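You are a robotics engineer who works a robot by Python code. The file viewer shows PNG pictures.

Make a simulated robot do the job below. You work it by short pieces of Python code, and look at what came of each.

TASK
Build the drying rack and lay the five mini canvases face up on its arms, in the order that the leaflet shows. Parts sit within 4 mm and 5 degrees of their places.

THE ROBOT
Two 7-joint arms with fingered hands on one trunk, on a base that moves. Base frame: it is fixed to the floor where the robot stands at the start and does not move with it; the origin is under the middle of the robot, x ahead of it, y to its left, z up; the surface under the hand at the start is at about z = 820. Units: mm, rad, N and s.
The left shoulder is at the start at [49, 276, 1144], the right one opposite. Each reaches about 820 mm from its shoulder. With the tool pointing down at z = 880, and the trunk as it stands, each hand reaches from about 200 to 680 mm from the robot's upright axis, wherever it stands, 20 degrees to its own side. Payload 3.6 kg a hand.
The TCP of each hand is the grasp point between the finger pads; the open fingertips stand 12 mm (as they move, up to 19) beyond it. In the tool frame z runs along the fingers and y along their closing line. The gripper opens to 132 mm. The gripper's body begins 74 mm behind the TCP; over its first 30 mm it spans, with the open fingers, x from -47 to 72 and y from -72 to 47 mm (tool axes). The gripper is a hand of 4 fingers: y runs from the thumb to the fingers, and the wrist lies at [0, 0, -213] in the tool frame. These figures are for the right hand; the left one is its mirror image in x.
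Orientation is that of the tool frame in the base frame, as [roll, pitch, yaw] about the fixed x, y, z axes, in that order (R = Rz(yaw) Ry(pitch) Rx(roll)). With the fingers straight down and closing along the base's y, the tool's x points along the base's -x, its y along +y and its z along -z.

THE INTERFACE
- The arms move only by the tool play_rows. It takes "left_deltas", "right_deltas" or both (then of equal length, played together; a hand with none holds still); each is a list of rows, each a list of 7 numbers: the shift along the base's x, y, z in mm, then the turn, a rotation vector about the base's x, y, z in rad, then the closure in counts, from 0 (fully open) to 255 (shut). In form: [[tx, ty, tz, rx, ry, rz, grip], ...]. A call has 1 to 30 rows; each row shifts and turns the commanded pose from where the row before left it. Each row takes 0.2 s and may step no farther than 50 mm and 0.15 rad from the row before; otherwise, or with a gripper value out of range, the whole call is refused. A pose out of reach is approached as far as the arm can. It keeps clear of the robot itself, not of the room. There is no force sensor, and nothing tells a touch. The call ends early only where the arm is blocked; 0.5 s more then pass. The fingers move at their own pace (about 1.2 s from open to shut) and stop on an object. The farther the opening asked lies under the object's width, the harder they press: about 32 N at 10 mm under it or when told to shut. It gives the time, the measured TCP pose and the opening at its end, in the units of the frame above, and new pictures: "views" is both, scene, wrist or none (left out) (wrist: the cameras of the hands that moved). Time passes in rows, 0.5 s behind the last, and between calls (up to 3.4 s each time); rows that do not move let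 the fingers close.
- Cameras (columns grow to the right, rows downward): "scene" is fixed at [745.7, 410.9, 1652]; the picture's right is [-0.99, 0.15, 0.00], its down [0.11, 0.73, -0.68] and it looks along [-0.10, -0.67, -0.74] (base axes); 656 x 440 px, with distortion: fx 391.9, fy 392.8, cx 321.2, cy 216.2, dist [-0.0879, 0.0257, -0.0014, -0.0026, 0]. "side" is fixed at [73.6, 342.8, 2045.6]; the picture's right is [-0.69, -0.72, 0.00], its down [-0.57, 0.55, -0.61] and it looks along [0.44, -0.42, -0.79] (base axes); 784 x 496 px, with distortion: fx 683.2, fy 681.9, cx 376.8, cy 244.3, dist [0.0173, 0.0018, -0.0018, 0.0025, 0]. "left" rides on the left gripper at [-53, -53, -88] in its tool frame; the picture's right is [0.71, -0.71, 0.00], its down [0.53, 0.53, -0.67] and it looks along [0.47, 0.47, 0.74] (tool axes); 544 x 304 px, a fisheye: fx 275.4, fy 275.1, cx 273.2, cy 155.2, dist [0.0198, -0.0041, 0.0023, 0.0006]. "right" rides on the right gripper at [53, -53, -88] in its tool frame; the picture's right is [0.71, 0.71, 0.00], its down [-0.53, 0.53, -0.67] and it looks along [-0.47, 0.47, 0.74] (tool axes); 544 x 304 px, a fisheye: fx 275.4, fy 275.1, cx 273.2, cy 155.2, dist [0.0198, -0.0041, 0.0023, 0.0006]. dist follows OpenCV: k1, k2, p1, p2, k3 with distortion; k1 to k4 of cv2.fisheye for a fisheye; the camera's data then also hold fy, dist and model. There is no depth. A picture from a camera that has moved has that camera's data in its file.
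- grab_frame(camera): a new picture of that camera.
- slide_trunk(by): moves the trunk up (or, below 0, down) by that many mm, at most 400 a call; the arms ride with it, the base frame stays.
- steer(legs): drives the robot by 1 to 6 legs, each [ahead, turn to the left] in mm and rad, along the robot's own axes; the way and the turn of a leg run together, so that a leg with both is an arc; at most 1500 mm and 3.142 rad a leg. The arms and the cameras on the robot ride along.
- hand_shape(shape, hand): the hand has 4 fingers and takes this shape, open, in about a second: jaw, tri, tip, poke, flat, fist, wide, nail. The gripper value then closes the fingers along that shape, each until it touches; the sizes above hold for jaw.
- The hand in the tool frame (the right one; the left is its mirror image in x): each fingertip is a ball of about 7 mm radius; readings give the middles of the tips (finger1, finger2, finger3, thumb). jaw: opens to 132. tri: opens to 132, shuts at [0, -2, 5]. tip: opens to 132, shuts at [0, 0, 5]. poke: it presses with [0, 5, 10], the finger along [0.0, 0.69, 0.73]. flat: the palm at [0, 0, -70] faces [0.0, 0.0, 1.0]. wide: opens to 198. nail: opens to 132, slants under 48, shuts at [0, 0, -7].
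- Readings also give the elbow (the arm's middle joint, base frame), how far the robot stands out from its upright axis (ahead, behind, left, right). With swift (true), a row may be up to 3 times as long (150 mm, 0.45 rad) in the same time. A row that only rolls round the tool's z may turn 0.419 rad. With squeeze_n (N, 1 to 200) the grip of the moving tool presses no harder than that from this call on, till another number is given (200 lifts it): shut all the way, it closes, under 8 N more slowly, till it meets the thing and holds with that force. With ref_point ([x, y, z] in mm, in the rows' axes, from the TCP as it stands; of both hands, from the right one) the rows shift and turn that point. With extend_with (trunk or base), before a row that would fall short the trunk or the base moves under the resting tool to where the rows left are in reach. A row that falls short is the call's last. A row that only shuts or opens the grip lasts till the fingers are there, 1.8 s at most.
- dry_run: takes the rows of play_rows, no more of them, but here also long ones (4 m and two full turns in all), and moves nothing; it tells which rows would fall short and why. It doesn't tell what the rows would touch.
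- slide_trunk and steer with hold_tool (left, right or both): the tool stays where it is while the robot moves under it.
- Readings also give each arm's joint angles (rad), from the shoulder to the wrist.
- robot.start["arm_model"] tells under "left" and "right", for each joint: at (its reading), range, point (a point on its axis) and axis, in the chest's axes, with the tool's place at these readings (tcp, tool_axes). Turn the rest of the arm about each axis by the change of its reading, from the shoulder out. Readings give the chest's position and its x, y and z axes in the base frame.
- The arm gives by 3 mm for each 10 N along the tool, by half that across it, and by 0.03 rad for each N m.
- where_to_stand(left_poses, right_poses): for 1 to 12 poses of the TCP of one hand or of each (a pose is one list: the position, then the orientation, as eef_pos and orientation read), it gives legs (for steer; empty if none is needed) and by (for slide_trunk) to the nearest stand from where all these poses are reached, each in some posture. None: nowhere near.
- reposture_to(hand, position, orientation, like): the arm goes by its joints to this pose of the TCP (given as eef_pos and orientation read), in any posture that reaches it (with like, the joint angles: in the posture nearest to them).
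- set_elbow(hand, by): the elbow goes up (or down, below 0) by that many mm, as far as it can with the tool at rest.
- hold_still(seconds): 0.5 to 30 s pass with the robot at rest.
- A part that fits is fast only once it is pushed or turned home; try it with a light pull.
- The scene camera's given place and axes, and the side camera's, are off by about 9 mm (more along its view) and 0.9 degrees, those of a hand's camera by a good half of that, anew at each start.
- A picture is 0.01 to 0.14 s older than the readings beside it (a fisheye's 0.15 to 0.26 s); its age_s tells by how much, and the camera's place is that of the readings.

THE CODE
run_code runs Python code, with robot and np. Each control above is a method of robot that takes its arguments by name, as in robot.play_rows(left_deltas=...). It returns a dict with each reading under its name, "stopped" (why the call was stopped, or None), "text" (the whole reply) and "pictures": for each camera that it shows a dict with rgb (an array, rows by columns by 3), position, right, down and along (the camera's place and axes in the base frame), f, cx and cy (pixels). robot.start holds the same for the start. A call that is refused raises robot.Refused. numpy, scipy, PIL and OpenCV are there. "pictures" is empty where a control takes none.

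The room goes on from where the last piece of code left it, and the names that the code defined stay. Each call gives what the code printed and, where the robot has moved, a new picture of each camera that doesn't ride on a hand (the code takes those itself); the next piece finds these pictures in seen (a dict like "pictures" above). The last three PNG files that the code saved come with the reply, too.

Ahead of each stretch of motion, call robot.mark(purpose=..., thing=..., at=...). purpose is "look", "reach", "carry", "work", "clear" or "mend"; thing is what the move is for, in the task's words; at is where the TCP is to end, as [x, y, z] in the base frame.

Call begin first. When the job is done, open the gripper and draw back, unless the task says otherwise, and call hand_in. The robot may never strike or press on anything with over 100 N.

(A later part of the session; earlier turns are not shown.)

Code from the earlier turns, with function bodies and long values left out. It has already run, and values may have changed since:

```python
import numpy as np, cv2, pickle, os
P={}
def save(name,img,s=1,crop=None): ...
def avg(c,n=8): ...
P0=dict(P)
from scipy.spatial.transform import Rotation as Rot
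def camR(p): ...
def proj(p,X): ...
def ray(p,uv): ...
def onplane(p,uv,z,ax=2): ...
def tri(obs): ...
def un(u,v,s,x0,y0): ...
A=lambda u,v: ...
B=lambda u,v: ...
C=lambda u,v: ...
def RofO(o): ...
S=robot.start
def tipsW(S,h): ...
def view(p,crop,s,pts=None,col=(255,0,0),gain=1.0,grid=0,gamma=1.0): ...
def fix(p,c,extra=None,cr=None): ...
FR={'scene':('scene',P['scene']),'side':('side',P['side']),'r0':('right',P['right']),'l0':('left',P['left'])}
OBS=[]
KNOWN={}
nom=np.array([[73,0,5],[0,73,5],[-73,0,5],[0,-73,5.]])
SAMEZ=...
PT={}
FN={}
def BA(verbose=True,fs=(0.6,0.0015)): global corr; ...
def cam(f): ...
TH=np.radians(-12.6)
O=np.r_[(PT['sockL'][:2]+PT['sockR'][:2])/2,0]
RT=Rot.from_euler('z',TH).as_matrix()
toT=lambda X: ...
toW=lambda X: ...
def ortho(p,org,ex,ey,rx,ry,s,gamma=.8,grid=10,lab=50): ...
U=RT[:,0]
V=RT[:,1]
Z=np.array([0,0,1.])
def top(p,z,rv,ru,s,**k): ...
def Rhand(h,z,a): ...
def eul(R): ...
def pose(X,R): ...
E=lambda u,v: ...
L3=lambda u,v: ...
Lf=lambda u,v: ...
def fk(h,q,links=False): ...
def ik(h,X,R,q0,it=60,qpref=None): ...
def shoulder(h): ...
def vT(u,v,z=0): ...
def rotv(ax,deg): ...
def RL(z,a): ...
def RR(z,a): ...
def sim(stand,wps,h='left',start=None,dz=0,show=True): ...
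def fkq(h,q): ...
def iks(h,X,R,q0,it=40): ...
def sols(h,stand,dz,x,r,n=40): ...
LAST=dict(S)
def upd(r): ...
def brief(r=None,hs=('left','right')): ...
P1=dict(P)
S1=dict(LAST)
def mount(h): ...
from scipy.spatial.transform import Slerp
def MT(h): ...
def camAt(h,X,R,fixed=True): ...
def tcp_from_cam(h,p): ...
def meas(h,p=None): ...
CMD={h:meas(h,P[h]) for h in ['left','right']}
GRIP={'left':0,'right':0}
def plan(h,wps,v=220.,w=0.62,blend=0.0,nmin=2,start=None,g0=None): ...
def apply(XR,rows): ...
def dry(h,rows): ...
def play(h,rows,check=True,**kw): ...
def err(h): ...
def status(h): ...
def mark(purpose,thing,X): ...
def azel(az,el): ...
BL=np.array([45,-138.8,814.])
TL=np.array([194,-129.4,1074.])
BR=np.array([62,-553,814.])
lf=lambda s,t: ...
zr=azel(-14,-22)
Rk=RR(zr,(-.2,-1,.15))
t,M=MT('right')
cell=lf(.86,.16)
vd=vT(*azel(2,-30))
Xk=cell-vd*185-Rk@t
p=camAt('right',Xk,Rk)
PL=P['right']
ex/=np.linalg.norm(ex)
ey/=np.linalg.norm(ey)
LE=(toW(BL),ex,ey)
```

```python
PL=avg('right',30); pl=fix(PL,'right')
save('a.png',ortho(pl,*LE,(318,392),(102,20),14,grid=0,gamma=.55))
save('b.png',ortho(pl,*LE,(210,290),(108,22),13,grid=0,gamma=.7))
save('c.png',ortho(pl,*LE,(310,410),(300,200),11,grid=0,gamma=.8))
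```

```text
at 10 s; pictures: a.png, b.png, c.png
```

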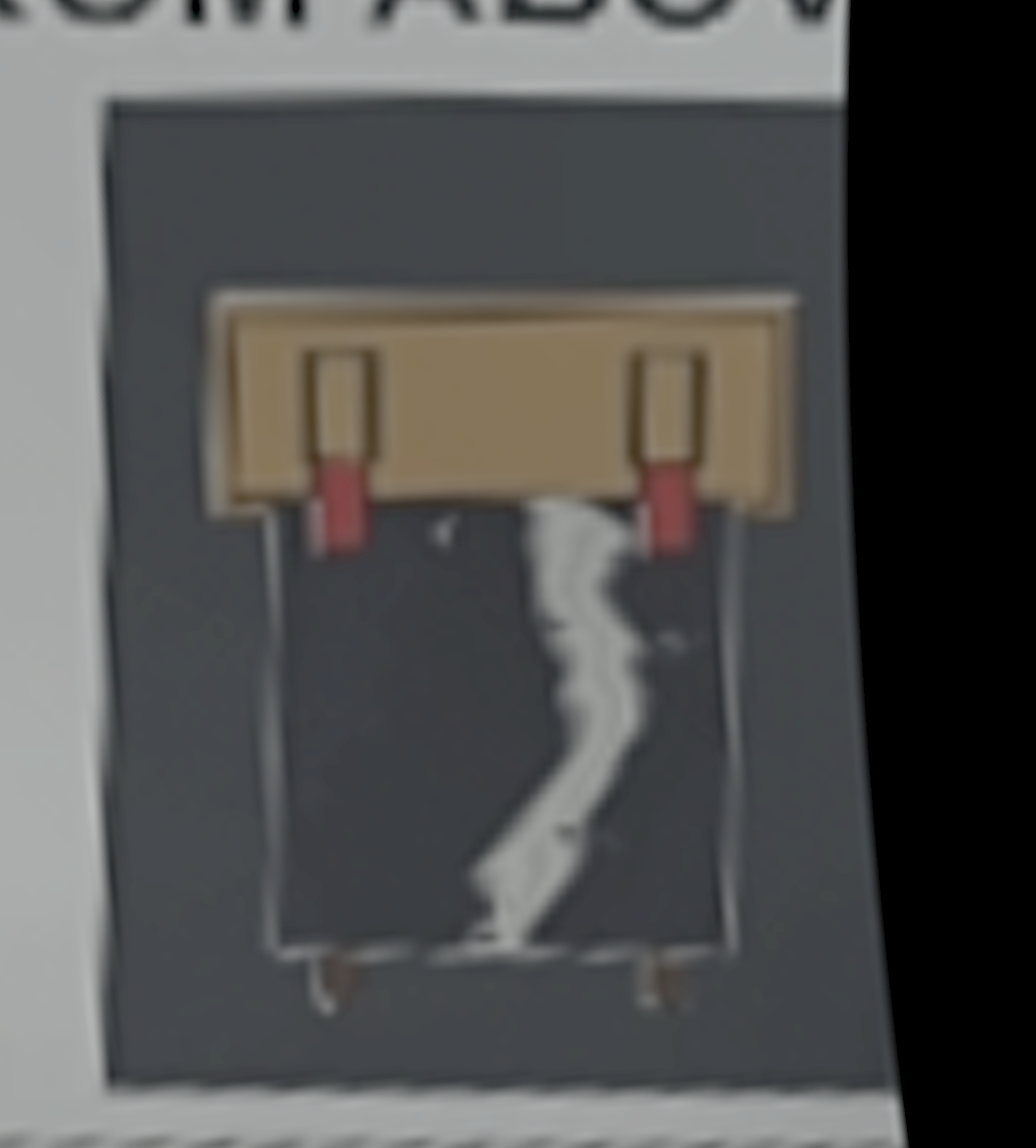

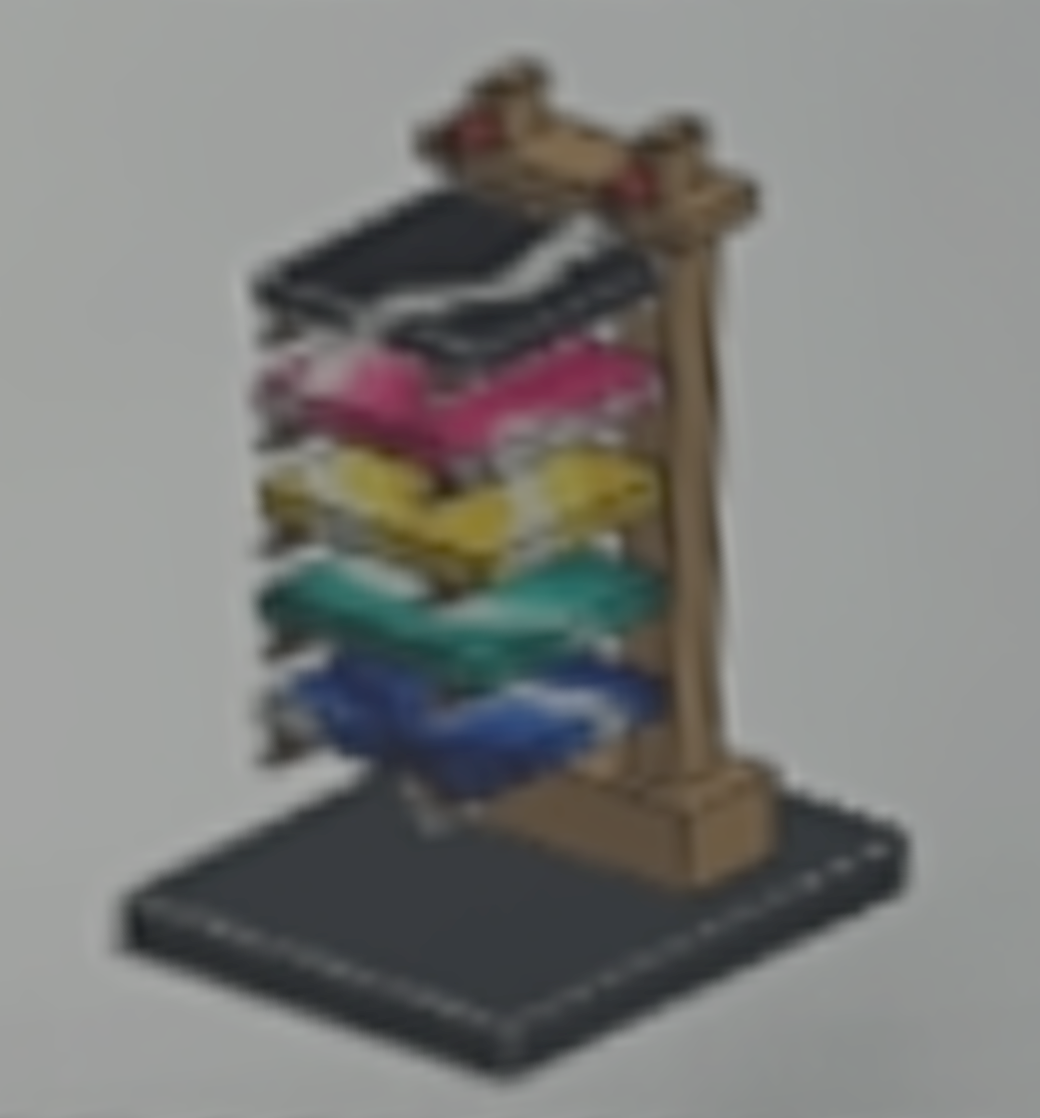

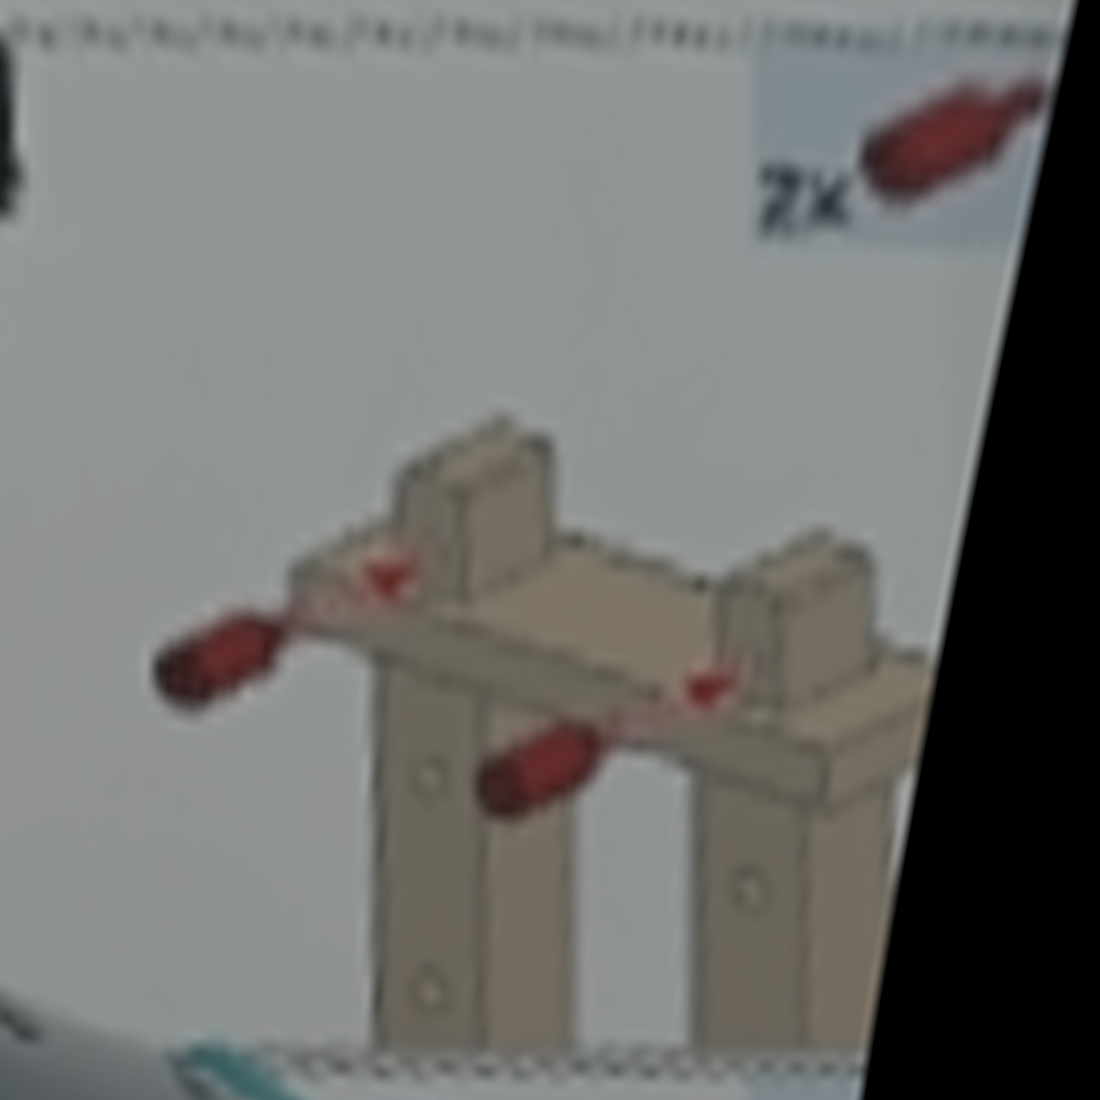

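```python
l1=fix(P1['left'],'left')
ims=[ortho(l1,toW([0,v-7,0]),U,Z,(200,40),(955,805),2.4,grid=0,gamma=.7) for v in [210.5,297.3,385.4,470,557]]
rr0=cam('r0')
ims2=[ortho(rr0,toW([0,v-7,0]),U,Z,(200,40),(955,805),2.4,grid=0,gamma=.6) for v in [210.5,297.3,385.4,470,557]]
save('a.png',np.concatenate([np.concatenate(ims,1),np.concatenate(ims2,1)],0))
save('b.png',ortho(pl,*LE,(85,400),(175,20),5.5,grid=0,gamma=.8))
save('c.png',ortho(fix(P1['side'],'side'),*LE,(-5,430),(310,0),3.6,grid=0,gamma=.8))
```

```text
at 10 s; pictures: a.png, b.png, c.png
```

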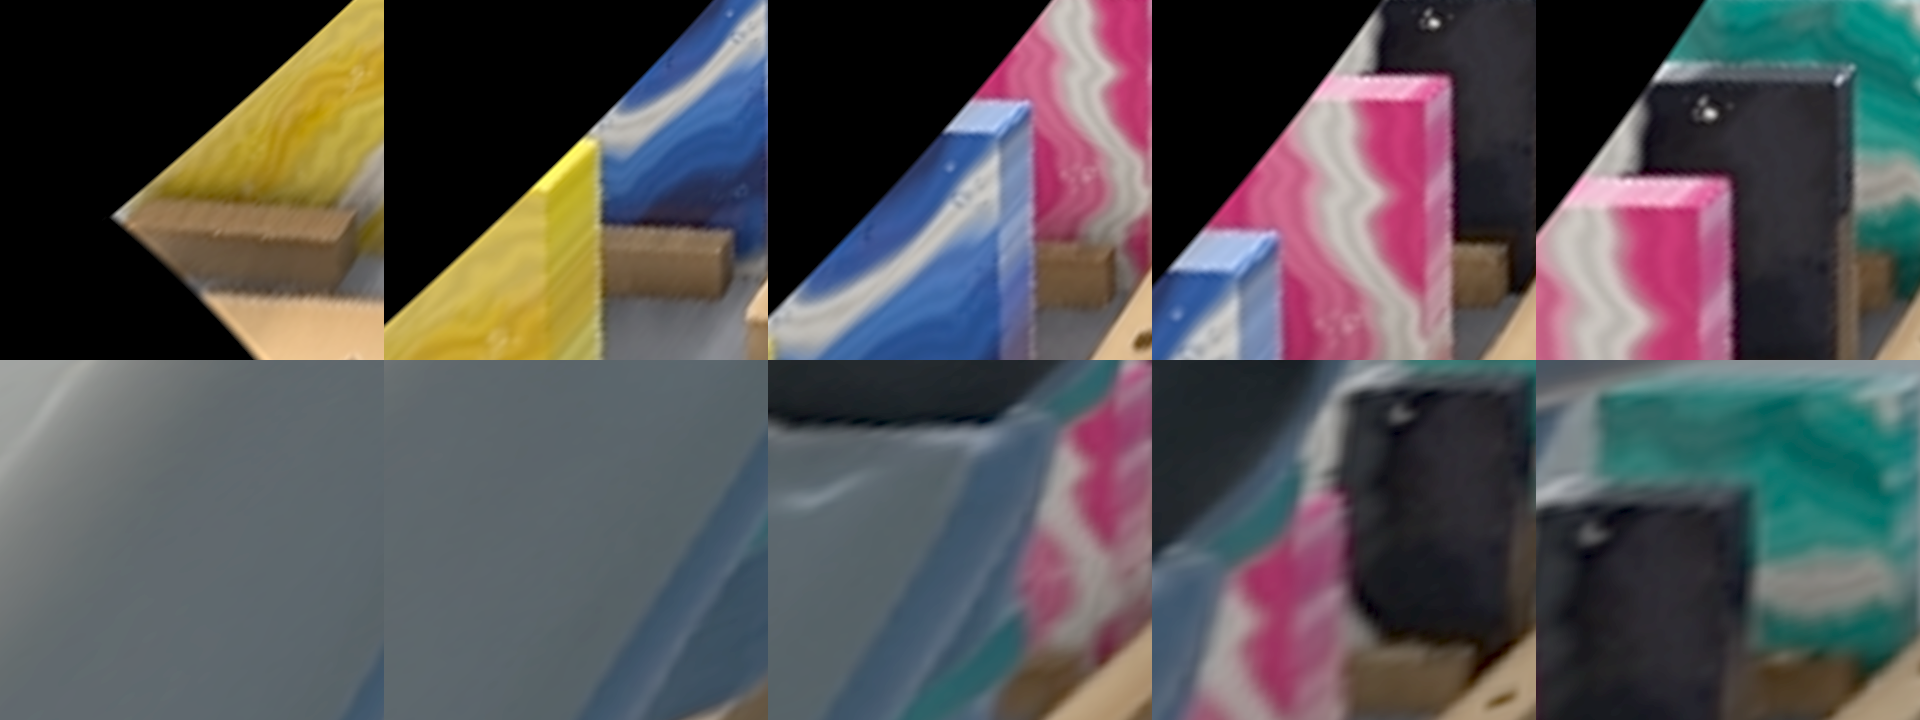

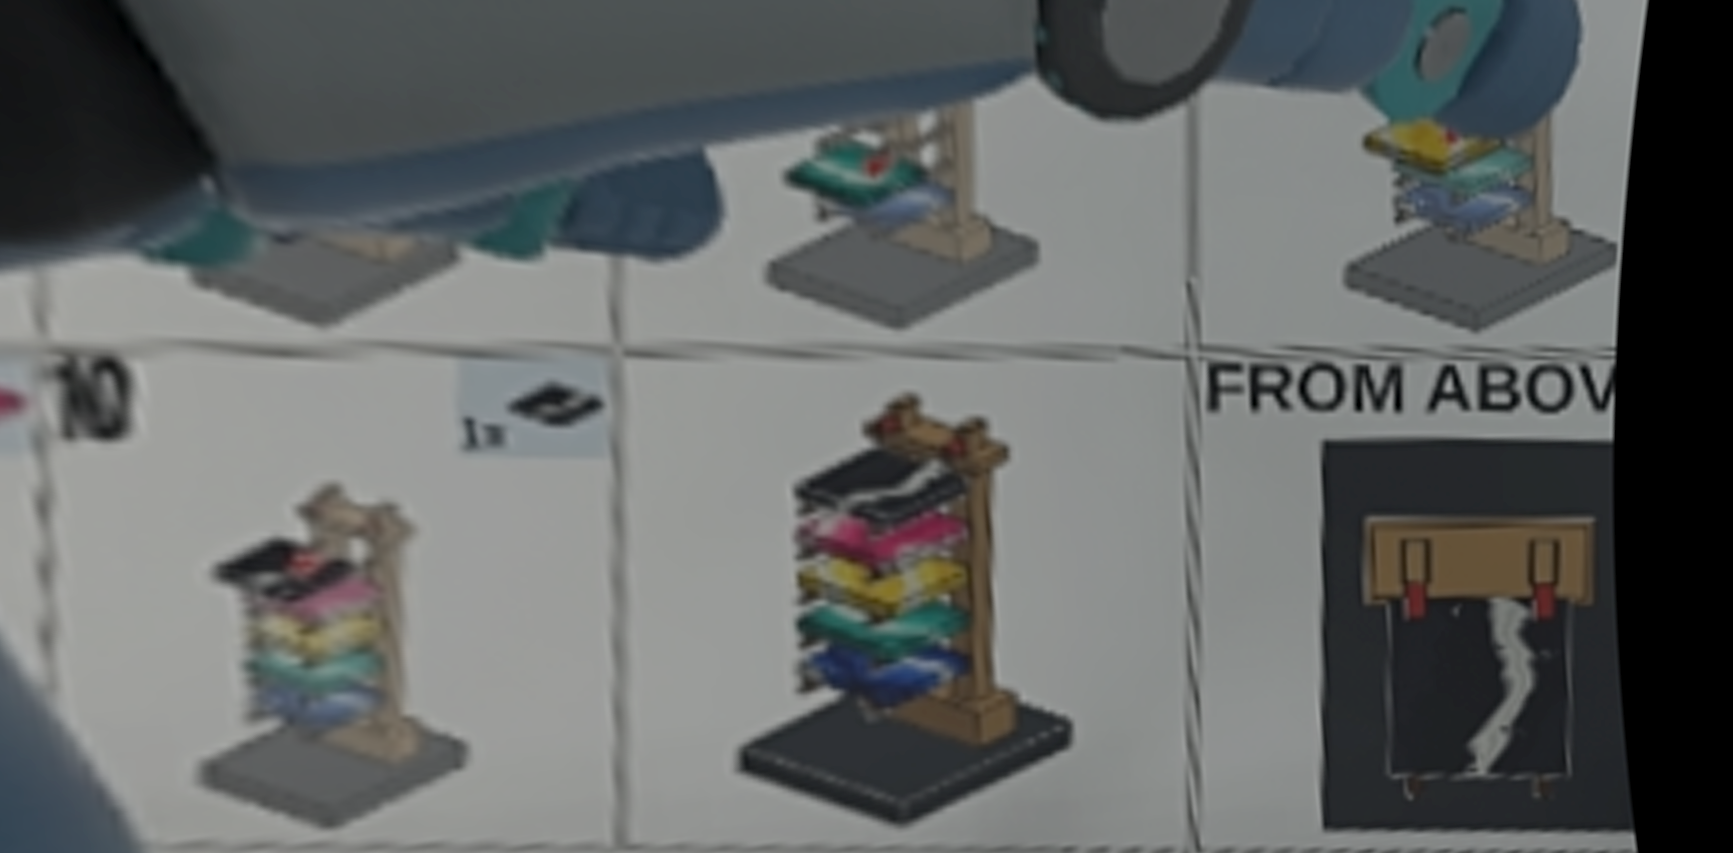

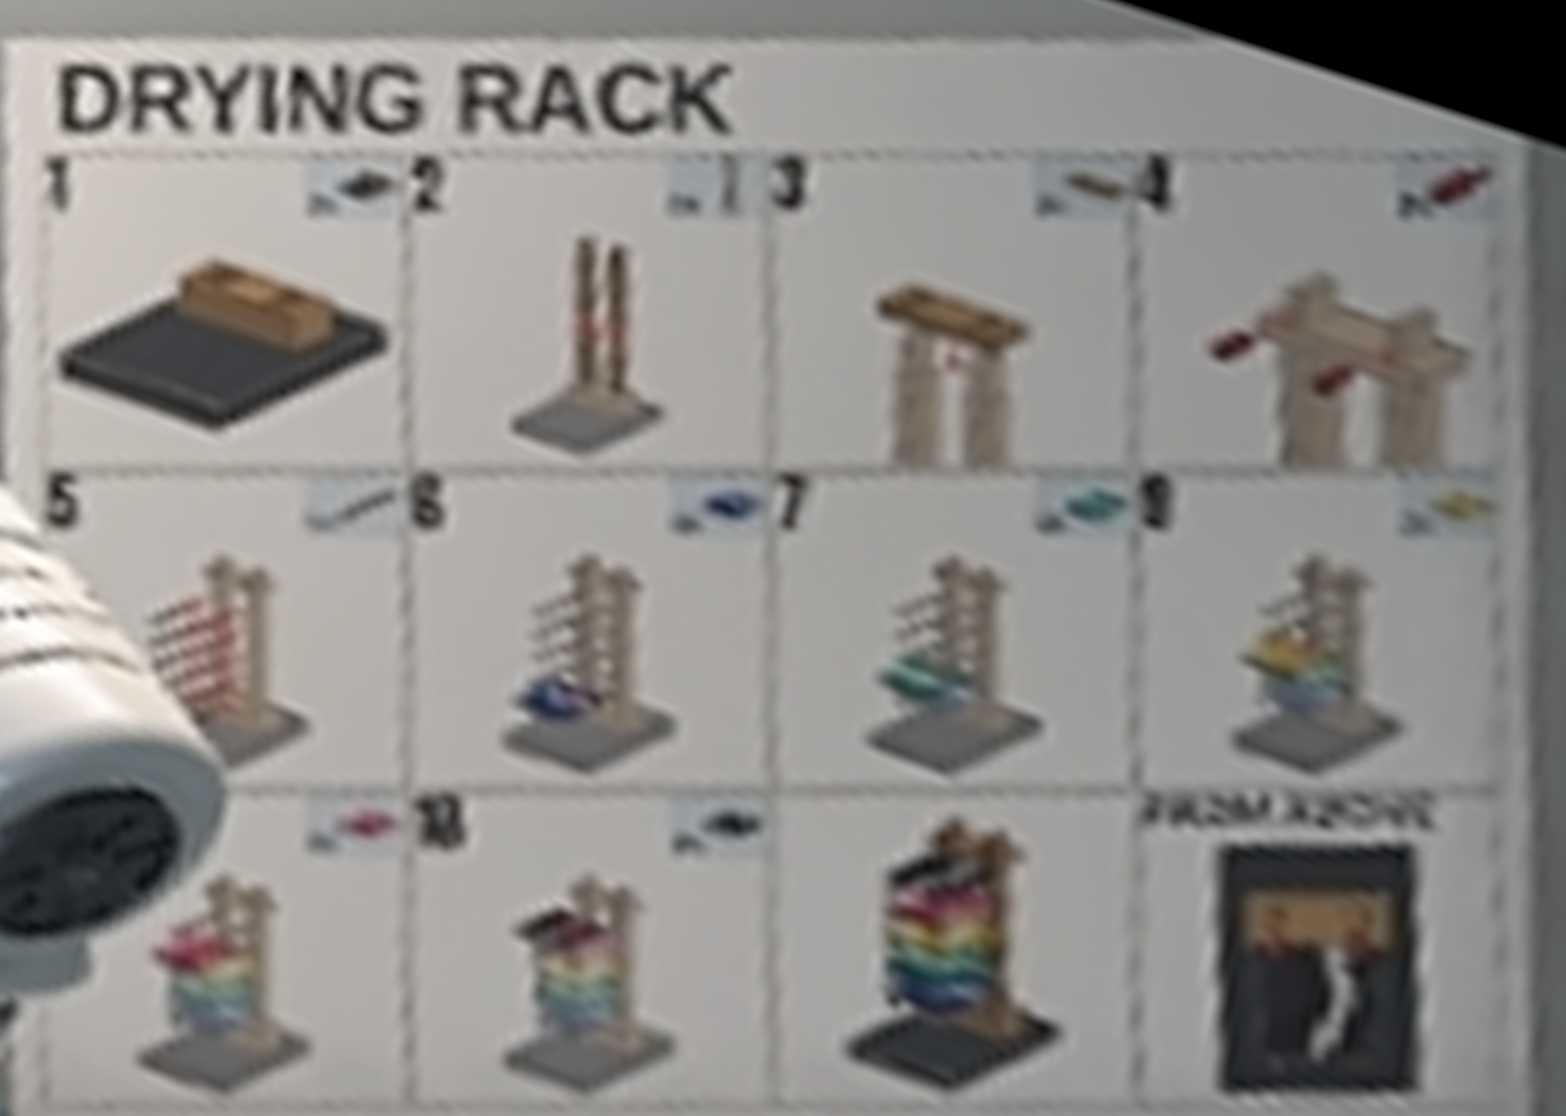

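```python
def blob(p,uv,rad,it=3,chan=None,ret=False):
    g=p['rgb'].astype(np.float32); g=g.mean(2) if chan is None else g[...,chan]
    H,W=g.shape; u,v=uv; s=6
    for k in range(it):
        n=int(np.ceil(rad*1.25))+1
        if not(rad*.7<u<W-1-rad*.7 and rad*.7<v<H-1-rad*.7): return None
        xs=np.arange(-n*s,n*s+1)/s; gx,gy=np.meshgrid(xs,xs)
        pa=cv2.remap(g,(gx+u).astype(np.float32),(gy+v).astype(np.float32),cv2.INTER_CUBIC,borderMode=cv2.BORDER_REPLICATE)
        r=np.hypot(gx,gy); bg=np.median(pa[(r>rad*.85)&(r<rad*1.15)]); mn=pa[r<rad].min()
        w=np.clip((bg-pa)/(bg-mn+1e-6)-.35,0,.3)*(r<rad*1.1)
        nl,lab=cv2.connectedComponents((w>0).astype(np.uint8)); i=np.unravel_index(np.argmin(np.where(r<rad,pa,1e9)),pa.shape); w=w*(lab==lab[i])
        if w.sum()<=0: return None
        u+=(w*gx).sum()/w.sum(); v+=(w*gy).sum()/w.sum()
    area=(w/.3).sum()/s/s
    return (np.array([u,v]),1-mn/bg,area) if ret else np.array([u,v])
def setobs(f,k,uv,sg):
    global OBS
    OBS=[o for o in OBS if not(o[0]==f and o[1]==k)]+[(f,k,np.array(uv,float),sg)]
FR['l1']=('left',P1['left']); FR['r1']=('right',P1['right']); FR['side1']=('side',P1['side']); FR['scene1']=('scene',P1['scene'])
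for o in list(OBS):
    if o[1].startswith(('pA_h','pB_h')):
        b=blob(FR[o[0]][1],o[2],3.0 if o[0]!='scene' else 2.5); print(o[0],o[1],np.round(b-o[2],2).tolist(),end='; '); setobs(o[0],o[1],b,.15)
print()
for k,uv,rad in [('pA_h1',(615,167),6),('pA_h2',(488,111),6),('pA_h3',(367,59),6),('pA_h4',(256,16),5.5),('pB_h6',(219,251),4),('pB_h5',(214,342),4),('pB_h4',(213,417),4),('pB_h3',(215,481),3.5),('pB_h2',(217,536),3),('pB_h1',(221,582),3)]:
    b,c,a=blob(P1['left'],L3(*uv),rad,ret=True); setobs('l1',k,b,.15 if 'pA' in k else .25); print(k,b,round(c,2),'dia px',round(2*np.sqrt(a/np.pi),2), 'dist',np.linalg.norm(PT[k]-P1['left']['position']))
for k,uv in {'pin1':(709,440),'pin2':(836,491),'base_nl':(868,138)}.items(): setobs('l1',k,L3(*uv),.7)
OBS=[o for o in OBS if not(o[1]=='base_nl' and o[0] in('r0',))]
setobs('r1','pA_h1',blob(P1['right'],L3(1167,655),2.5),.3)
for k,uv in {'sockR':(916,662),'sockL':(1014,695),'base_nr':(1020,397),'base_fr':(777,643),'blk_nr':(899,627),'blk_fr':(853,668)}.items(): setobs('r1',k,L3(*uv),.6)
r1=cam('r1')
spots=[(728,299),(760,319),(700,442),(611,455),(871,105),(530,102),(1148,284),(921,710),(812,505),(770,531),(370,17)]
tiles=[]
for i,uv in enumerate(spots):
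    b=blob(P1['right'],L3(*uv),3); X=onplane(r1,b,814)[0]; row=[]
    for f in ['r1','r0','l1','side','side1','scene']:
        c=cam(f); q=proj(c,X)[0]; rr=blob(FR[f][1],q,3.5,ret=True) if (0<q[0]<c['rgb'].shape[1] and 0<q[1]<c['rgb'].shape[0]) else None
        row.append((f,None if rr is None else (np.round(rr[0]-q,1).tolist(),round(float(rr[1]),2),round(float(rr[2]),1))))
    print(i,toT(X),[r for r in row if r[1]])
```

```text
scene pA_h1 [0.09, -0.03]; side pA_h1 [0.01, 0.13]; scene pA_h2 [0.06, -0.09]; side pA_h2 [-0.03, -0.03]; scene pA_h3 [-0.0, -0.08]; side pA_h3 [-0.05, 0.05]; scene pA_h4 [-0.06, -0.14]; side pA_h4 [-0.14, -0.0]; scene pB_h1 [-0.03, -0.1]; side pB_h1 [-0.08, 0.02]; scene pB_h2 [0.11, 0.03]; side pB_h2 [-0.09, 0.02]; scene pB_h3 [0.08, -0.03]; side pB_h3 [-0.12, 0.13]; scene pB_h4 [0.06, 0.04]; side pB_h4 [0.05, 0.25]; scene pB_h5 [0.07, -0.03]; side pB_h5 [-0.04, -0.06]; scene pB_h6 [0.06, -0.1]; side pB_h6 [-0.08, 0.08]; r0 pA_h1 [-0.06, 0.07]; r0 pA_h2 [-0.02, 0.19]; r0 pA_h3 [-0.27, -0.16]; r0 pB_h5 [-0.06, 0.19]; r0 pB_h4 [-0.2, 0.13]; r0 pB_h3 [0.23, 0.09]; r0 pB_h2 [0.22, 0.15]; r0 pB_h1 [-0.21, -0.05]; 
pA_h1 [204.7  55.5] 0.95 dia px 6.8 dist 305.4527610218788
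pA_h2 [162.4  36.6] 0.94 dia px 6.88 dist 312.26320255458035
pA_h3 [121.9  19.5] 0.91 dia px 6.61 dist 326.8199174920845
pA_h4 [84.7  5. ] 0.94 dia px 6.18 dist 348.19780071924316
pB_h6 [72.5 83.3] 0.85 dia px 3.48 dist 396.26846346230616
pB_h5 [ 70.9 113.7] 0.79 dia px 4.26 dist 426.6173112564992
pB_h4 [ 70.6 138.7] 0.77 dia px 3.52 dist 460.09300390034133
pB_h3 [ 71.2 160. ] 0.74 dia px 3.25 dist 496.16717737928946
pB_h2 [ 72.  178.1] 0.77 dia px 2.86 dist 534.9463401366212
pB_h1 [ 73.3 193.8] 0.75 dia px 2.57 dist 575.5682612905916
0 [-153.6 -265.6  814. ] [('r1', ([0.0, 0.0], 0.7, 6.1)), ('side', ([-0.7, 0.3], 0.64, 3.8)), ('side1', ([-0.7, 0.3], 0.65, 3.7)), ('scene', ([-2.5, 2.1], 0.41, 1.5))]
1 [-151.  -244.7  814. ] [('r1', ([0.0, -0.0], 0.27, 2.0)), ('side', ([-0.9, 0.4], 0.08, 2.1)), ('side1', ([-0.9, 0.4], 0.07, 2.1)), ('scene', ([-1.6, -1.5], 0.41, 1.5))]
2 [ -54.6 -233.8  814. ] [('r1', ([0.0, 0.0], 0.63, 6.4)), ('side', ([1.3, -3.0], 0.69, 18.1)), ('side1', ([-1.4, 0.3], 0.64, 3.3)), ('scene', ([-2.7, 2.4], 0.35, 2.3))]
3 [ -15.3 -279.3  814. ] [('r1', ([0.0, -0.0], 0.3, 2.7)), ('side', ([-0.2, -2.4], 0.34, 7.8)), ('side1', ([-1.4, 0.3], 0.33, 1.7)), ('scene', ([-2.5, 2.4], 0.05, 1.6))]
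4 [-287.2 -258.4  814. ] [('r1', ([1.9, -3.1], 0.24, 21.1)), ('side', ([1.7, 3.8], 0.2, 9.3)), ('side1', ([1.3, 3.2], 0.23, 15.0)), ('scene', ([-0.9, -1.8], 0.08, 5.2))]
5 [-206.7 -405.9  814. ] [('r1', ([-0.0, -0.0], 0.27, 2.5)), ('side', ([1.4, -4.6], 0.17, 3.7)), ('side1', ([-1.1, 0.6], 0.21, 1.2)), ('scene', ([3.1, -7.7], 0.07, 1.6))]
6 [-286.5  -72.1  814. ] [('r1', ([-0.0, -0.0], 0.23, 3.5)), ('side', ([0.5, -0.0], 0.3, 2.2)), ('side1', ([0.5, -0.1], 0.3, 2.2)), ('scene', ([2.8, 1.2], 0.09, 5.4))]
7 [128.3  68.8 814. ] [('r1', ([0.0, -0.0], 0.39, 3.6)), ('r0', ([-2.0, -1.3], 0.63, 21.9)), ('side', ([-4.1, 0.6], 0.67, 2.7)), ('side1', ([5.8, 5.3], 0.3, 5.9)), ('scene', ([6.0, 4.5], 0.06, 2.5))]
8 [ -43.7 -146.6  814. ] [('r1', ([-0.0, -0.0], 0.22, 2.5)), ('r0', ([-0.9, -0.8], 0.3, 2.5)), ('side', ([-2.4, -1.9], 0.41, 2.3)), ('side1', ([-1.8, 0.2], 0.2, 2.1)), ('scene', ([0.2, 4.7], 0.14, 4.7))]
9 [  -7.  -159.1  814. ] [('r1', ([-0.0, -0.0], 0.24, 3.2)), ('r0', ([-1.1, -1.0], 0.28, 2.9)), ('side', ([-1.8, 0.5], 0.26, 1.6)), ('side1', ([-1.8, 0.5], 0.26, 1.7)), ('scene', ([3.6, 6.8], 0.6, 6.4))]
10 [-213.8 -501.9  814. ] [('r1', ([0.0, -0.0], 0.32, 4.4)), ('side', ([1.0, 1.8], 0.94, 12.8)), ('side1', ([-1.3, 0.2], 0.21, 2.3)), ('scene', ([0.4, -6.7], 0.08, 21.6))]
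at 10 s; pictures: none, as the robot has not moved
```

```python
good={0:['r1','side','scene'],1:['r1'],2:['r1','side1','scene'],3:['r1','side1'],5:['r1','side1'],6:['r1','side'],7:['r1','side'],8:['r1','r0','side1'],9:['r1','r0','side1'],10:['r1','side1']}
for i,fs_ in good.items():
    if len(fs_)<2: continue
    X=onplane(r1,blob(P1['right'],L3(*spots[i]),3),814)[0]
    for f in fs_:
        q=proj(cam(f),X)[0]; b=blob(FR[f][1],q,3.5); setobs(f,f'spot{i}',b,.25)
SAMEZ.append([f'spot{i}' for i in good])
BA()
print({k:np.round(v*[1,1,1,1e3,1e3,1e3],1).tolist() for k,v in FN.items()})
T1=np.r_[[np.array(S1['left_eef_pos'])+n*[-1,1,1]@RofO(S1['left_orientation']).T for n in nom],[np.array(S1['right_eef_pos'])+n@RofO(S1['right_orientation']).T for n in nom]]
def tile(ims,n):
    h=max(i.shape[0] for i in ims); w=max(i.shape[1] for i in ims)
    ims=[cv2.copyMakeBorder(i,0,h-i.shape[0]+2,0,w-i.shape[1]+2,cv2.BORDER_CONSTANT) for i in ims]
    while len(ims)%n: ims.append(np.zeros_like(ims[0]))
    return np.concatenate([np.concatenate(ims[i:i+n],1) for i in range(0,len(ims),n)],0)
def around(p,X,half,s,pts=None,**k):
    u,v=np.round(proj(p,X)[0]).astype(int); hx,hy=(half,half) if np.isscalar(half) else half
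    return view(p,(u-hx,v-hy,u+hx,v+hy),s,proj(p,X if pts is None else pts),**k)
ims=[]
for f in ['scene1','side1']:
    for X in T1: ims.append(around(cam(f),X,10,10,gamma=.7))
save('a.png',tile(ims,8))
for k in PT:
    if not k.startswith(('left','right')): print(k,toT(PT[k]),end='; ')
```

```text
scene [-3.5 -0.5  3.2] [18.3  6.   9.9] sd [2.  1.7 1.9 1.8 2.1 2. ]
side [-4.9 -7.   4.6] [-11.7  -2.9  -1.3] sd [2.1 2.4 2.2 1.9 1.7 1.5]
right [-3.9 -0.8 -4.3] [-4.6 10.5 -1.7] sd [1.  0.8 1.  1.7 2.4 2. ]
left [ 2.5 -3.8 -3. ] [ 5.4  1.7 -0.4] sd [0.8 0.8 0.9 3.  2.9 2.6]
rms 1.52116599189663
  big ('r1', 'pA_h1', array([ 14.2, -11.7]), 0.3)
{'r0': [-0.5, 0.0, -0.1, -0.0, -0.2, 0.0], 'l0': [-0.0, -0.1, 0.4, 0.3, -0.0, 0.0], 'l1': [0.1, -0.0, -0.5, -0.1, 0.1, -0.0], 'r1': [0.4, -0.0, 0.0, -0.2, 0.6, -0.1]}
arm10tip [-132.3  575.7  846.6]; arm1end [-286.5  291.7  847.9]; arm1tip [-121.4  298.8  847.2]; bar_h1 [-44.5 442.5 842.5]; bar_h2 [-41.4 353.8 842.6]; base_fl [ 73.1 118.1 848.9]; base_fr [ 73.3 -97.6 848.9]; base_nl [-197.8  117.6  848.9]; base_nr [-198.5  -98.3  848.9]; blk_f [165.8 478.2 954.5]; blk_fl [ 19.8  90.1 890.3]; blk_fr [ 19.  -68.4 890.3]; blk_n [ 41.4 472.4 953.5]; blk_nl [-41.4  89.6 890.4]; blk_nr [-39.7 -68.5 890.3]; blu_f [172.2 308.9 953.6]; blu_n [ 46.5 304.1 955.4]; grn_f [162.7 562.7 953.3]; grn_n [ 37.6 557.5 953. ]; pA_h1 [-126.   167.9  858.9]; pA_h2 [-76.3 169.2 858.9]; pA_h3 [-26.7 170.4 858.9]; pA_h4 [ 23.  171.7 858.8]; pB_h1 [  8.8 528.  858.9]; pB_h2 [ 10.9 478.4 858.8]; pB_h3 [ 13.  428.6 858.8]; pB_h4 [ 15.4 379.  858.7]; pB_h5 [ 17.6 329.3 858.9]; pB_h6 [ 19.9 277.9 858.9]; pin1 [-205.9  247.7  875.5]; pin2 [-265.2  245.   875.4]; pnk_f [168.2 394.5 954.6]; pnk_n [ 41.  390.1 958.7]; sockL [-10.   55.  890.4]; sockR [ -9.8 -34.4 890.3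]; yel_f [176.1 224.8 953.7]; yel_n [ 49.4 219.8 956.5]; spot0 [-152.5 -258.4  820.6]; spot10 [-209.7 -492.4  820.6]; spot2 [ -53.8 -224.9  820.6]; spot3 [ -14.2 -269.6  820.7]; spot5 [-203.9 -397.8  820.5]; spot6 [-287.1  -69.1  820.7]; spot7 [128.3  82.8 820.7]; spot8 [ -43.1 -137.2  820.6]; spot9 [  -6.6 -149.4  820.7];
at 10 s; pictures: a.png
```

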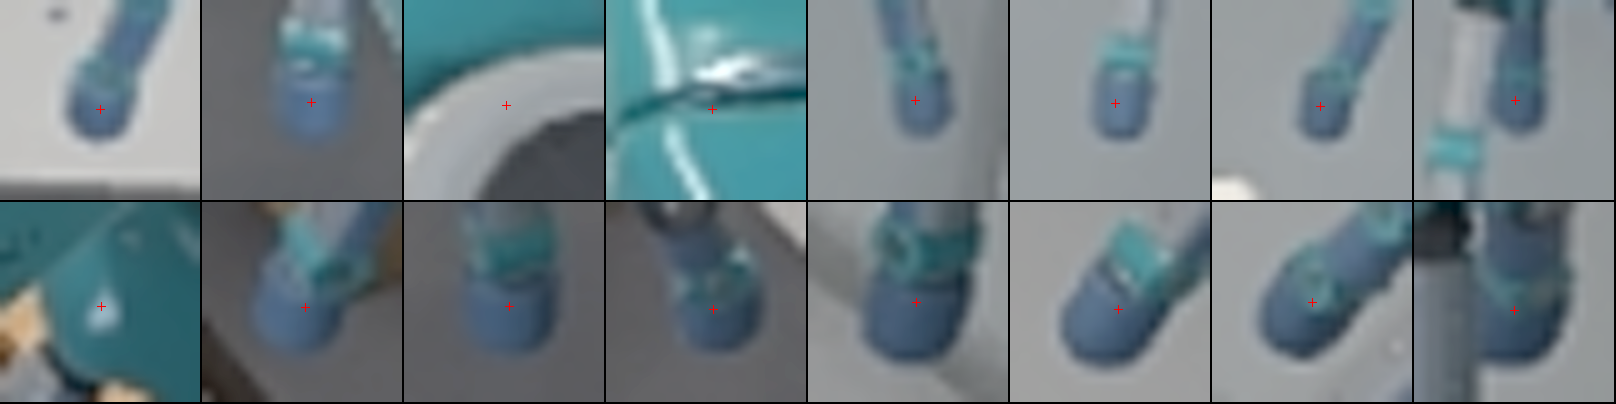

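```python
o=[o for o in OBS if o[0]=='r1' and o[1]=='pA_h1'][0]; OBS.remove(o) if False else None
OBS=[x for x in OBS if not(x[0]=='r1' and x[1]=='pA_h1')]; setobs('r1','pA_h2',o[2],.3)
picks={'scene1':{0:(100,108),1:(311-202,104),4:(922-808,106),5:(1120-1010,111),6:(1324-1212,113),7:(1519-1414,104)},
       'side1':{1:(295-202,312-202),2:(510-404,312-202),3:(717-606,311-202),4:(910-808,318-202),5:(1104-1010,324-202),6:(1302-1212,316-202),7:(1514-1414,320-202)}}
for f,d in picks.items():
    c=cam(f)
    for i,uv in d.items():
        u,v=np.round(proj(c,T1[i])[0]).astype(int); k=('left' if i<4 else 'right')+f'1_t{i%4}'; KNOWN[k]=(T1[i],1.0); setobs(f,k,un(*uv,10,u-10,v-10),.35)
for it in range(2): BA(verbose=it==1)
def setframe():
    global TH,O,RT,U,V
    d=(PT['sockL']-PT['sockR'])*2+(PT['blk_nl']-PT['blk_nr'])+(PT['blk_fl']-PT['blk_fr'])+(PT['base_nl']-PT['base_nr'])+(PT['base_fl']-PT['base_fr'])
    e=(PT['base_fl']-PT['base_nl'])+(PT['base_fr']-PT['base_nr'])
    TH=np.arctan2(-d[0]+e[1],d[1]+e[0]); O=np.r_[(PT['sockL'][:2]+PT['sockR'][:2])/2,0]; RT=Rot.from_euler('z',TH).as_matrix(); U=RT[:,0];V=RT[:,1]
setframe(); print(np.degrees(TH),O)
for k in PT:
    if not k.startswith(('left','right')): print(k,toT(PT[k]),end='; ')
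zA=PT['pA_h1'][2]
save('a.png',tile([top(cam(f),zA,(160,70),(-40,-220),5) for f in ['l1','r0','side']],3))
save('b.png',tile([top(cam(f),PT['sockL'][2],(90,-90),(45,-45),5) for f in ['side','scene','r0','r1']],2))
```

```text
scene [-2.1 -0.5  1.7] [18.6  3.7 10.3] sd [1.8 1.4 1.6 1.5 1.8 1.5]
side [-4.3 -5.8  2. ] [-10.2  -3.5  -1.9] sd [2.  2.2 1.7 1.7 1.6 1. ]
right [-4.3 -0.5 -4.9] [-4.5  7.9 -2.4] sd [0.9 0.8 0.8 1.7 2.  1.7]
left [ 2.5 -3.6 -3.7] [ 7.4  1.2 -1.2] sd [0.8 0.8 0.9 2.9 2.7 2.4]
rms 0.36392122462213694
-12.428958236823611 [ 737.7 -467.7    0. ]
arm10tip [-122.   567.4  846.5]; arm1end [-277.1  283.1  847.6]; arm1tip [-111.6  289.8  847.1]; bar_h1 [-34.2 433.6 842.4]; bar_h2 [-31.2 344.7 842.5]; base_fl [ 83.3 108.  848.6]; base_fr [  83.5 -108.5  848.6]; base_nl [-188.7  108.5  848.6]; base_nr [-189.3 -108.4  848.6]; blk_f [176.4 469.1 955. ]; blk_fl [ 29.7  80.  890. ]; blk_fr [ 29. -79. 890.]; blk_n [ 51.7 463.5 953.9]; blk_nl [-31.7  79.7 890. ]; blk_nr [-30.  -78.8 890. ]; blu_f [182.5 299.4 954.1]; blu_n [ 56.5 294.8 955.8]; grn_f [173.4 553.8 953.9]; grn_n [ 48.  548.8 953.4]; pA_h1 [-116.6  158.7  858.9]; pA_h2 [-66.8 159.9 859. ]; pA_h3 [-17.  160.9 859. ]; pA_h4 [ 32.8 162.2 858.9]; pB_h1 [ 19.4 519.2 858.8]; pB_h2 [ 21.4 469.5 858.8]; pB_h3 [ 23.4 419.6 858.8]; pB_h4 [ 25.7 369.9 858.8]; pB_h5 [ 27.7 320.1 858.9]; pB_h6 [ 30.  268.6 859. ]; pin1 [-196.5  238.8  875.4]; pin2 [-255.9  236.2  875.3]; pnk_f [178.6 385.2 955.1]; pnk_n [ 51.2 381.  959.1]; sockL [ -0.   44.8 890.1]; sockR [  0.  -44.8 890. ]; yel_f [186.3 215.1 954.2]; yel_n [ 59.3 210.3 956.9]; spot0 [-143.5 -268.9  820. ]; spot10 [-201.8 -503.5  820. ]; spot2 [ -44.4 -235.8  820. ]; spot3 [  -4.7 -280.9  820.1]; spot5 [-195.6 -408.5  819.9]; spot6 [-277.8  -78.9  820.1]; spot7 [139.5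  71.9 820. ]; spot8 [ -33.4 -147.9  820. ]; spot9 [   3.3 -160.3  820. ];
at 10 s; pictures: a.png, b.png
```

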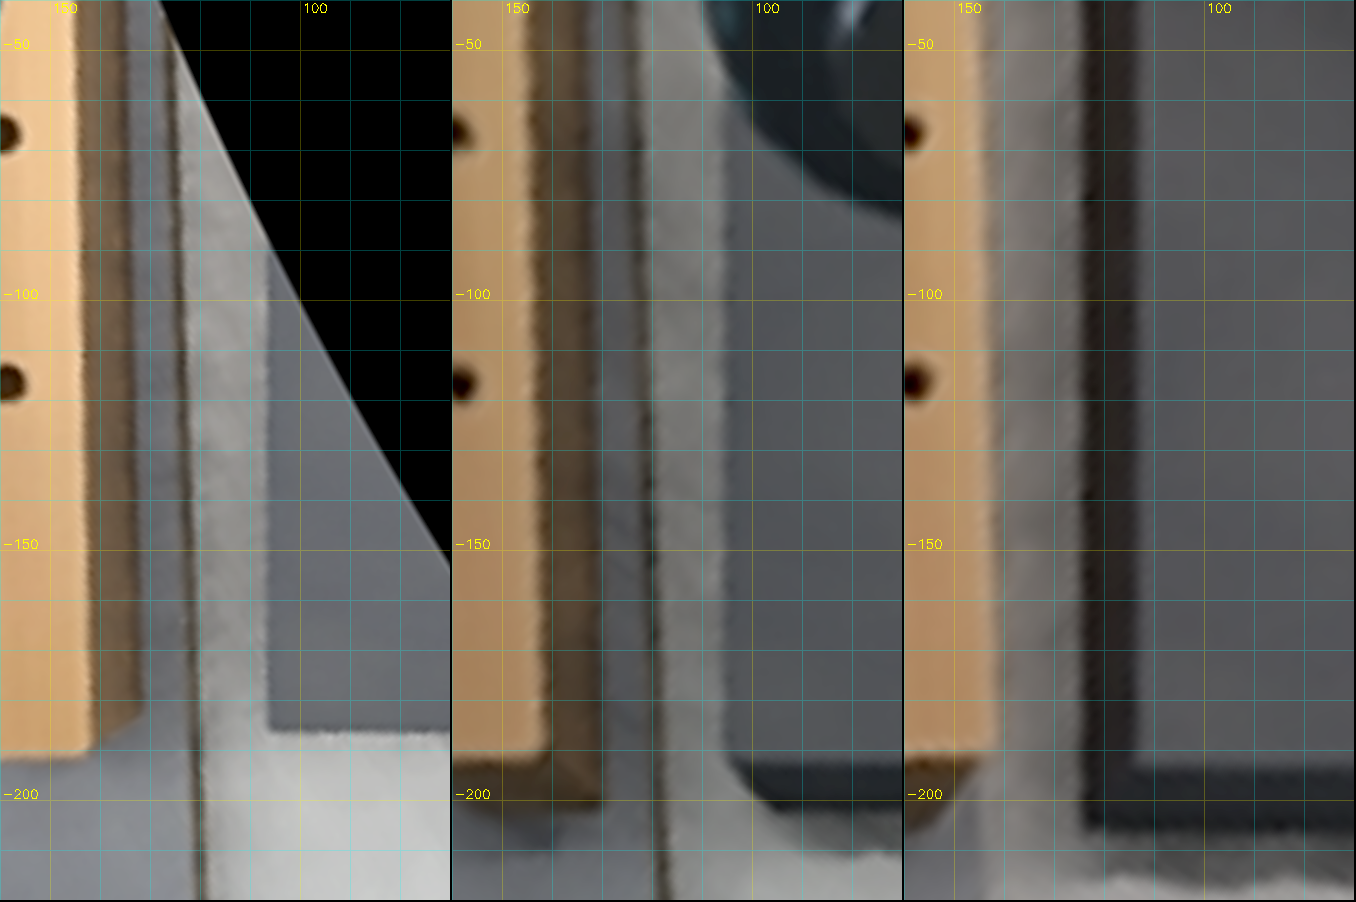

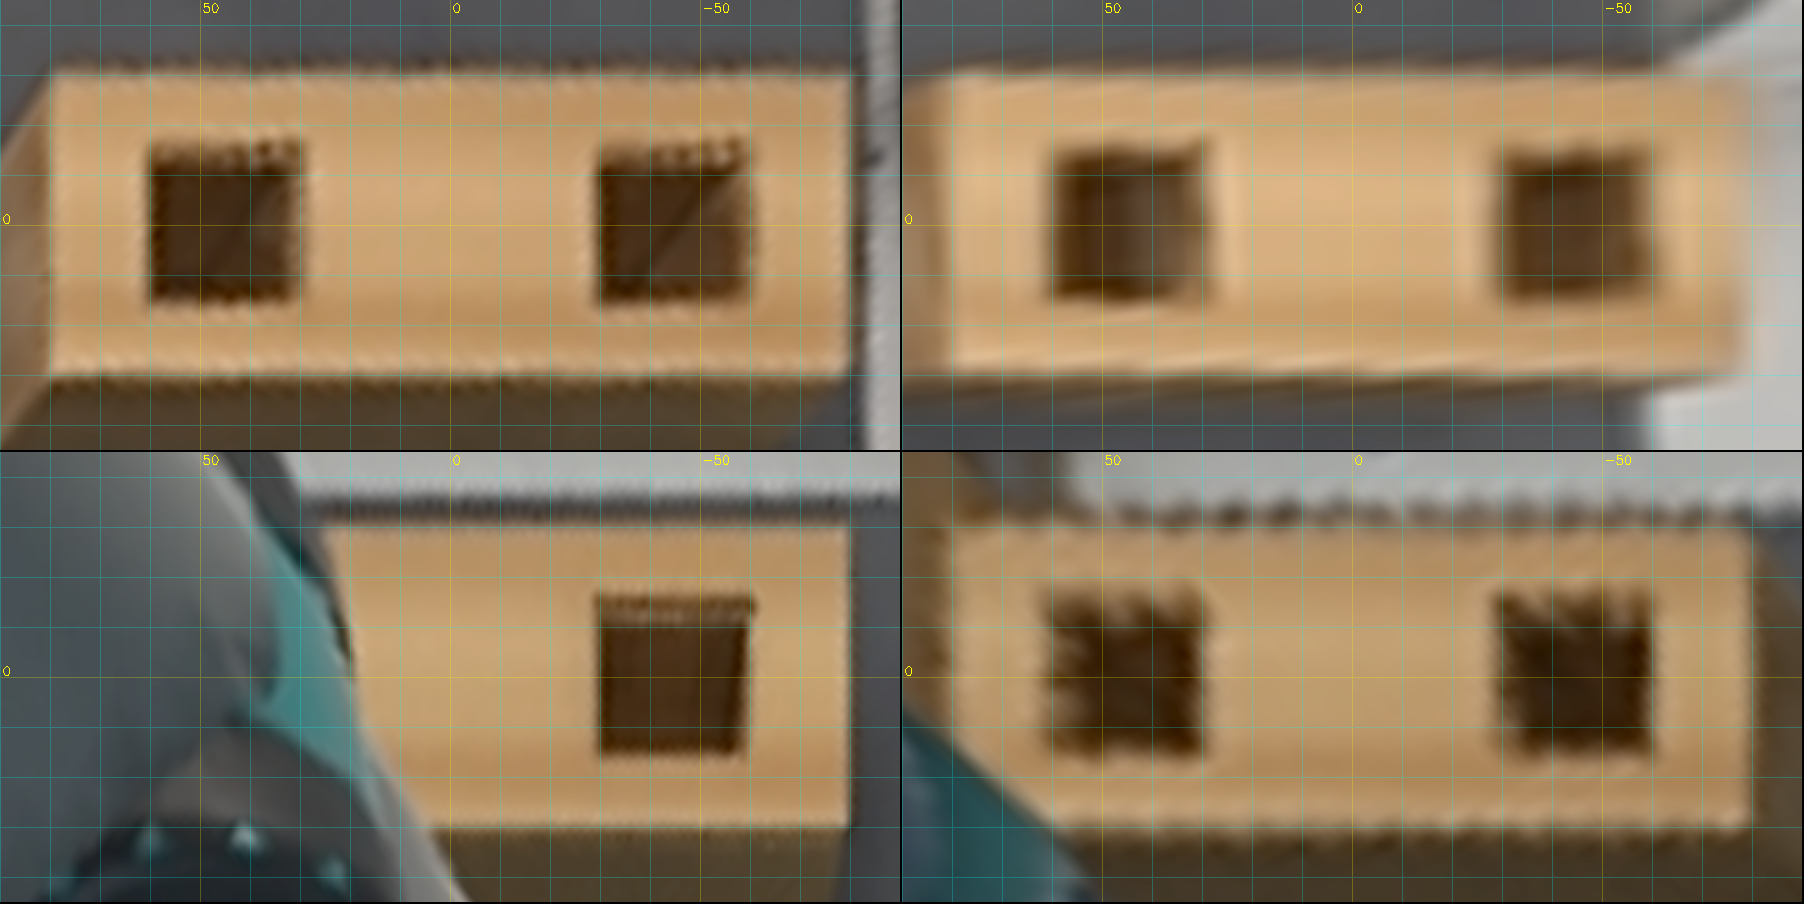

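```python
sc_,sd_,l0=cam('scene'),cam('side'),cam('l0')
X,e=tri([(sc_,E(385,832)),(l0,L3(930,88))]); print(X,e)
for z in [0,25,50]:
    print(z,onplane(l0,L3(870,137),z),onplane(sc_,[E(216,321),E(268,472)],z))
print('foot',toT(onplane(sd_,[un(655,603,3,380,150),un(672,592,3,380,150)],0)))
print('edge',toT(onplane(sd_,[un(830,175,3,380,150),un(255,530,3,380,150)],820)))
ch=np.array(LAST['chest position']); ca=np.array(LAST['chest axes']); ax_=ch-ca[0]*9.2; print('axis',toT(ax_),np.degrees(np.arctan2(ca[0][1],ca[0][0])-TH), LAST['robot x, y, heading'])
s1=cam('side1')
save('a.png',tile([top(s1,820,(650,-600),(-200,-400),1.2,grid=20,lab=100),top(cam('scene1'),820,(650,-600),(-200,-400),1.2,grid=20,lab=100),top(sd_,0,(650,-600),(-200,-400),1.2,grid=20,lab=100,gamma=.5)],1))
save('b.png',view(P1['scene'],(370,270,540,440),6,gamma=.5))
```

```text
[245.3 116.4  79.3] [[0.3, -0.0], [-0.2, -0.2]]
0 [[225.2 234.4   0. ]] [[ 220.9 -255.1    0. ]
 [ 219.7 -139.8    0. ]]
25 [[232.2 229.5  25. ]] [[ 228.9 -245.    25. ]
 [ 227.7 -131.5   25. ]]
50 [[239.3 224.5  50. ]] [[ 236.8 -235.    50. ]
 [ 235.7 -123.2   50. ]]
foot [[-261.1 -543.     0. ]
 [-260.4 -568.5   -0. ]]
edge [[-270.8 -434.4  820. ]
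 [-300.   130.   820. ]]
axis [-656.1  151.9 1123. ] -13.58733395989346 [129.4, -176.9, -0.453]
at 10 s; pictures: a.png, b.png
```

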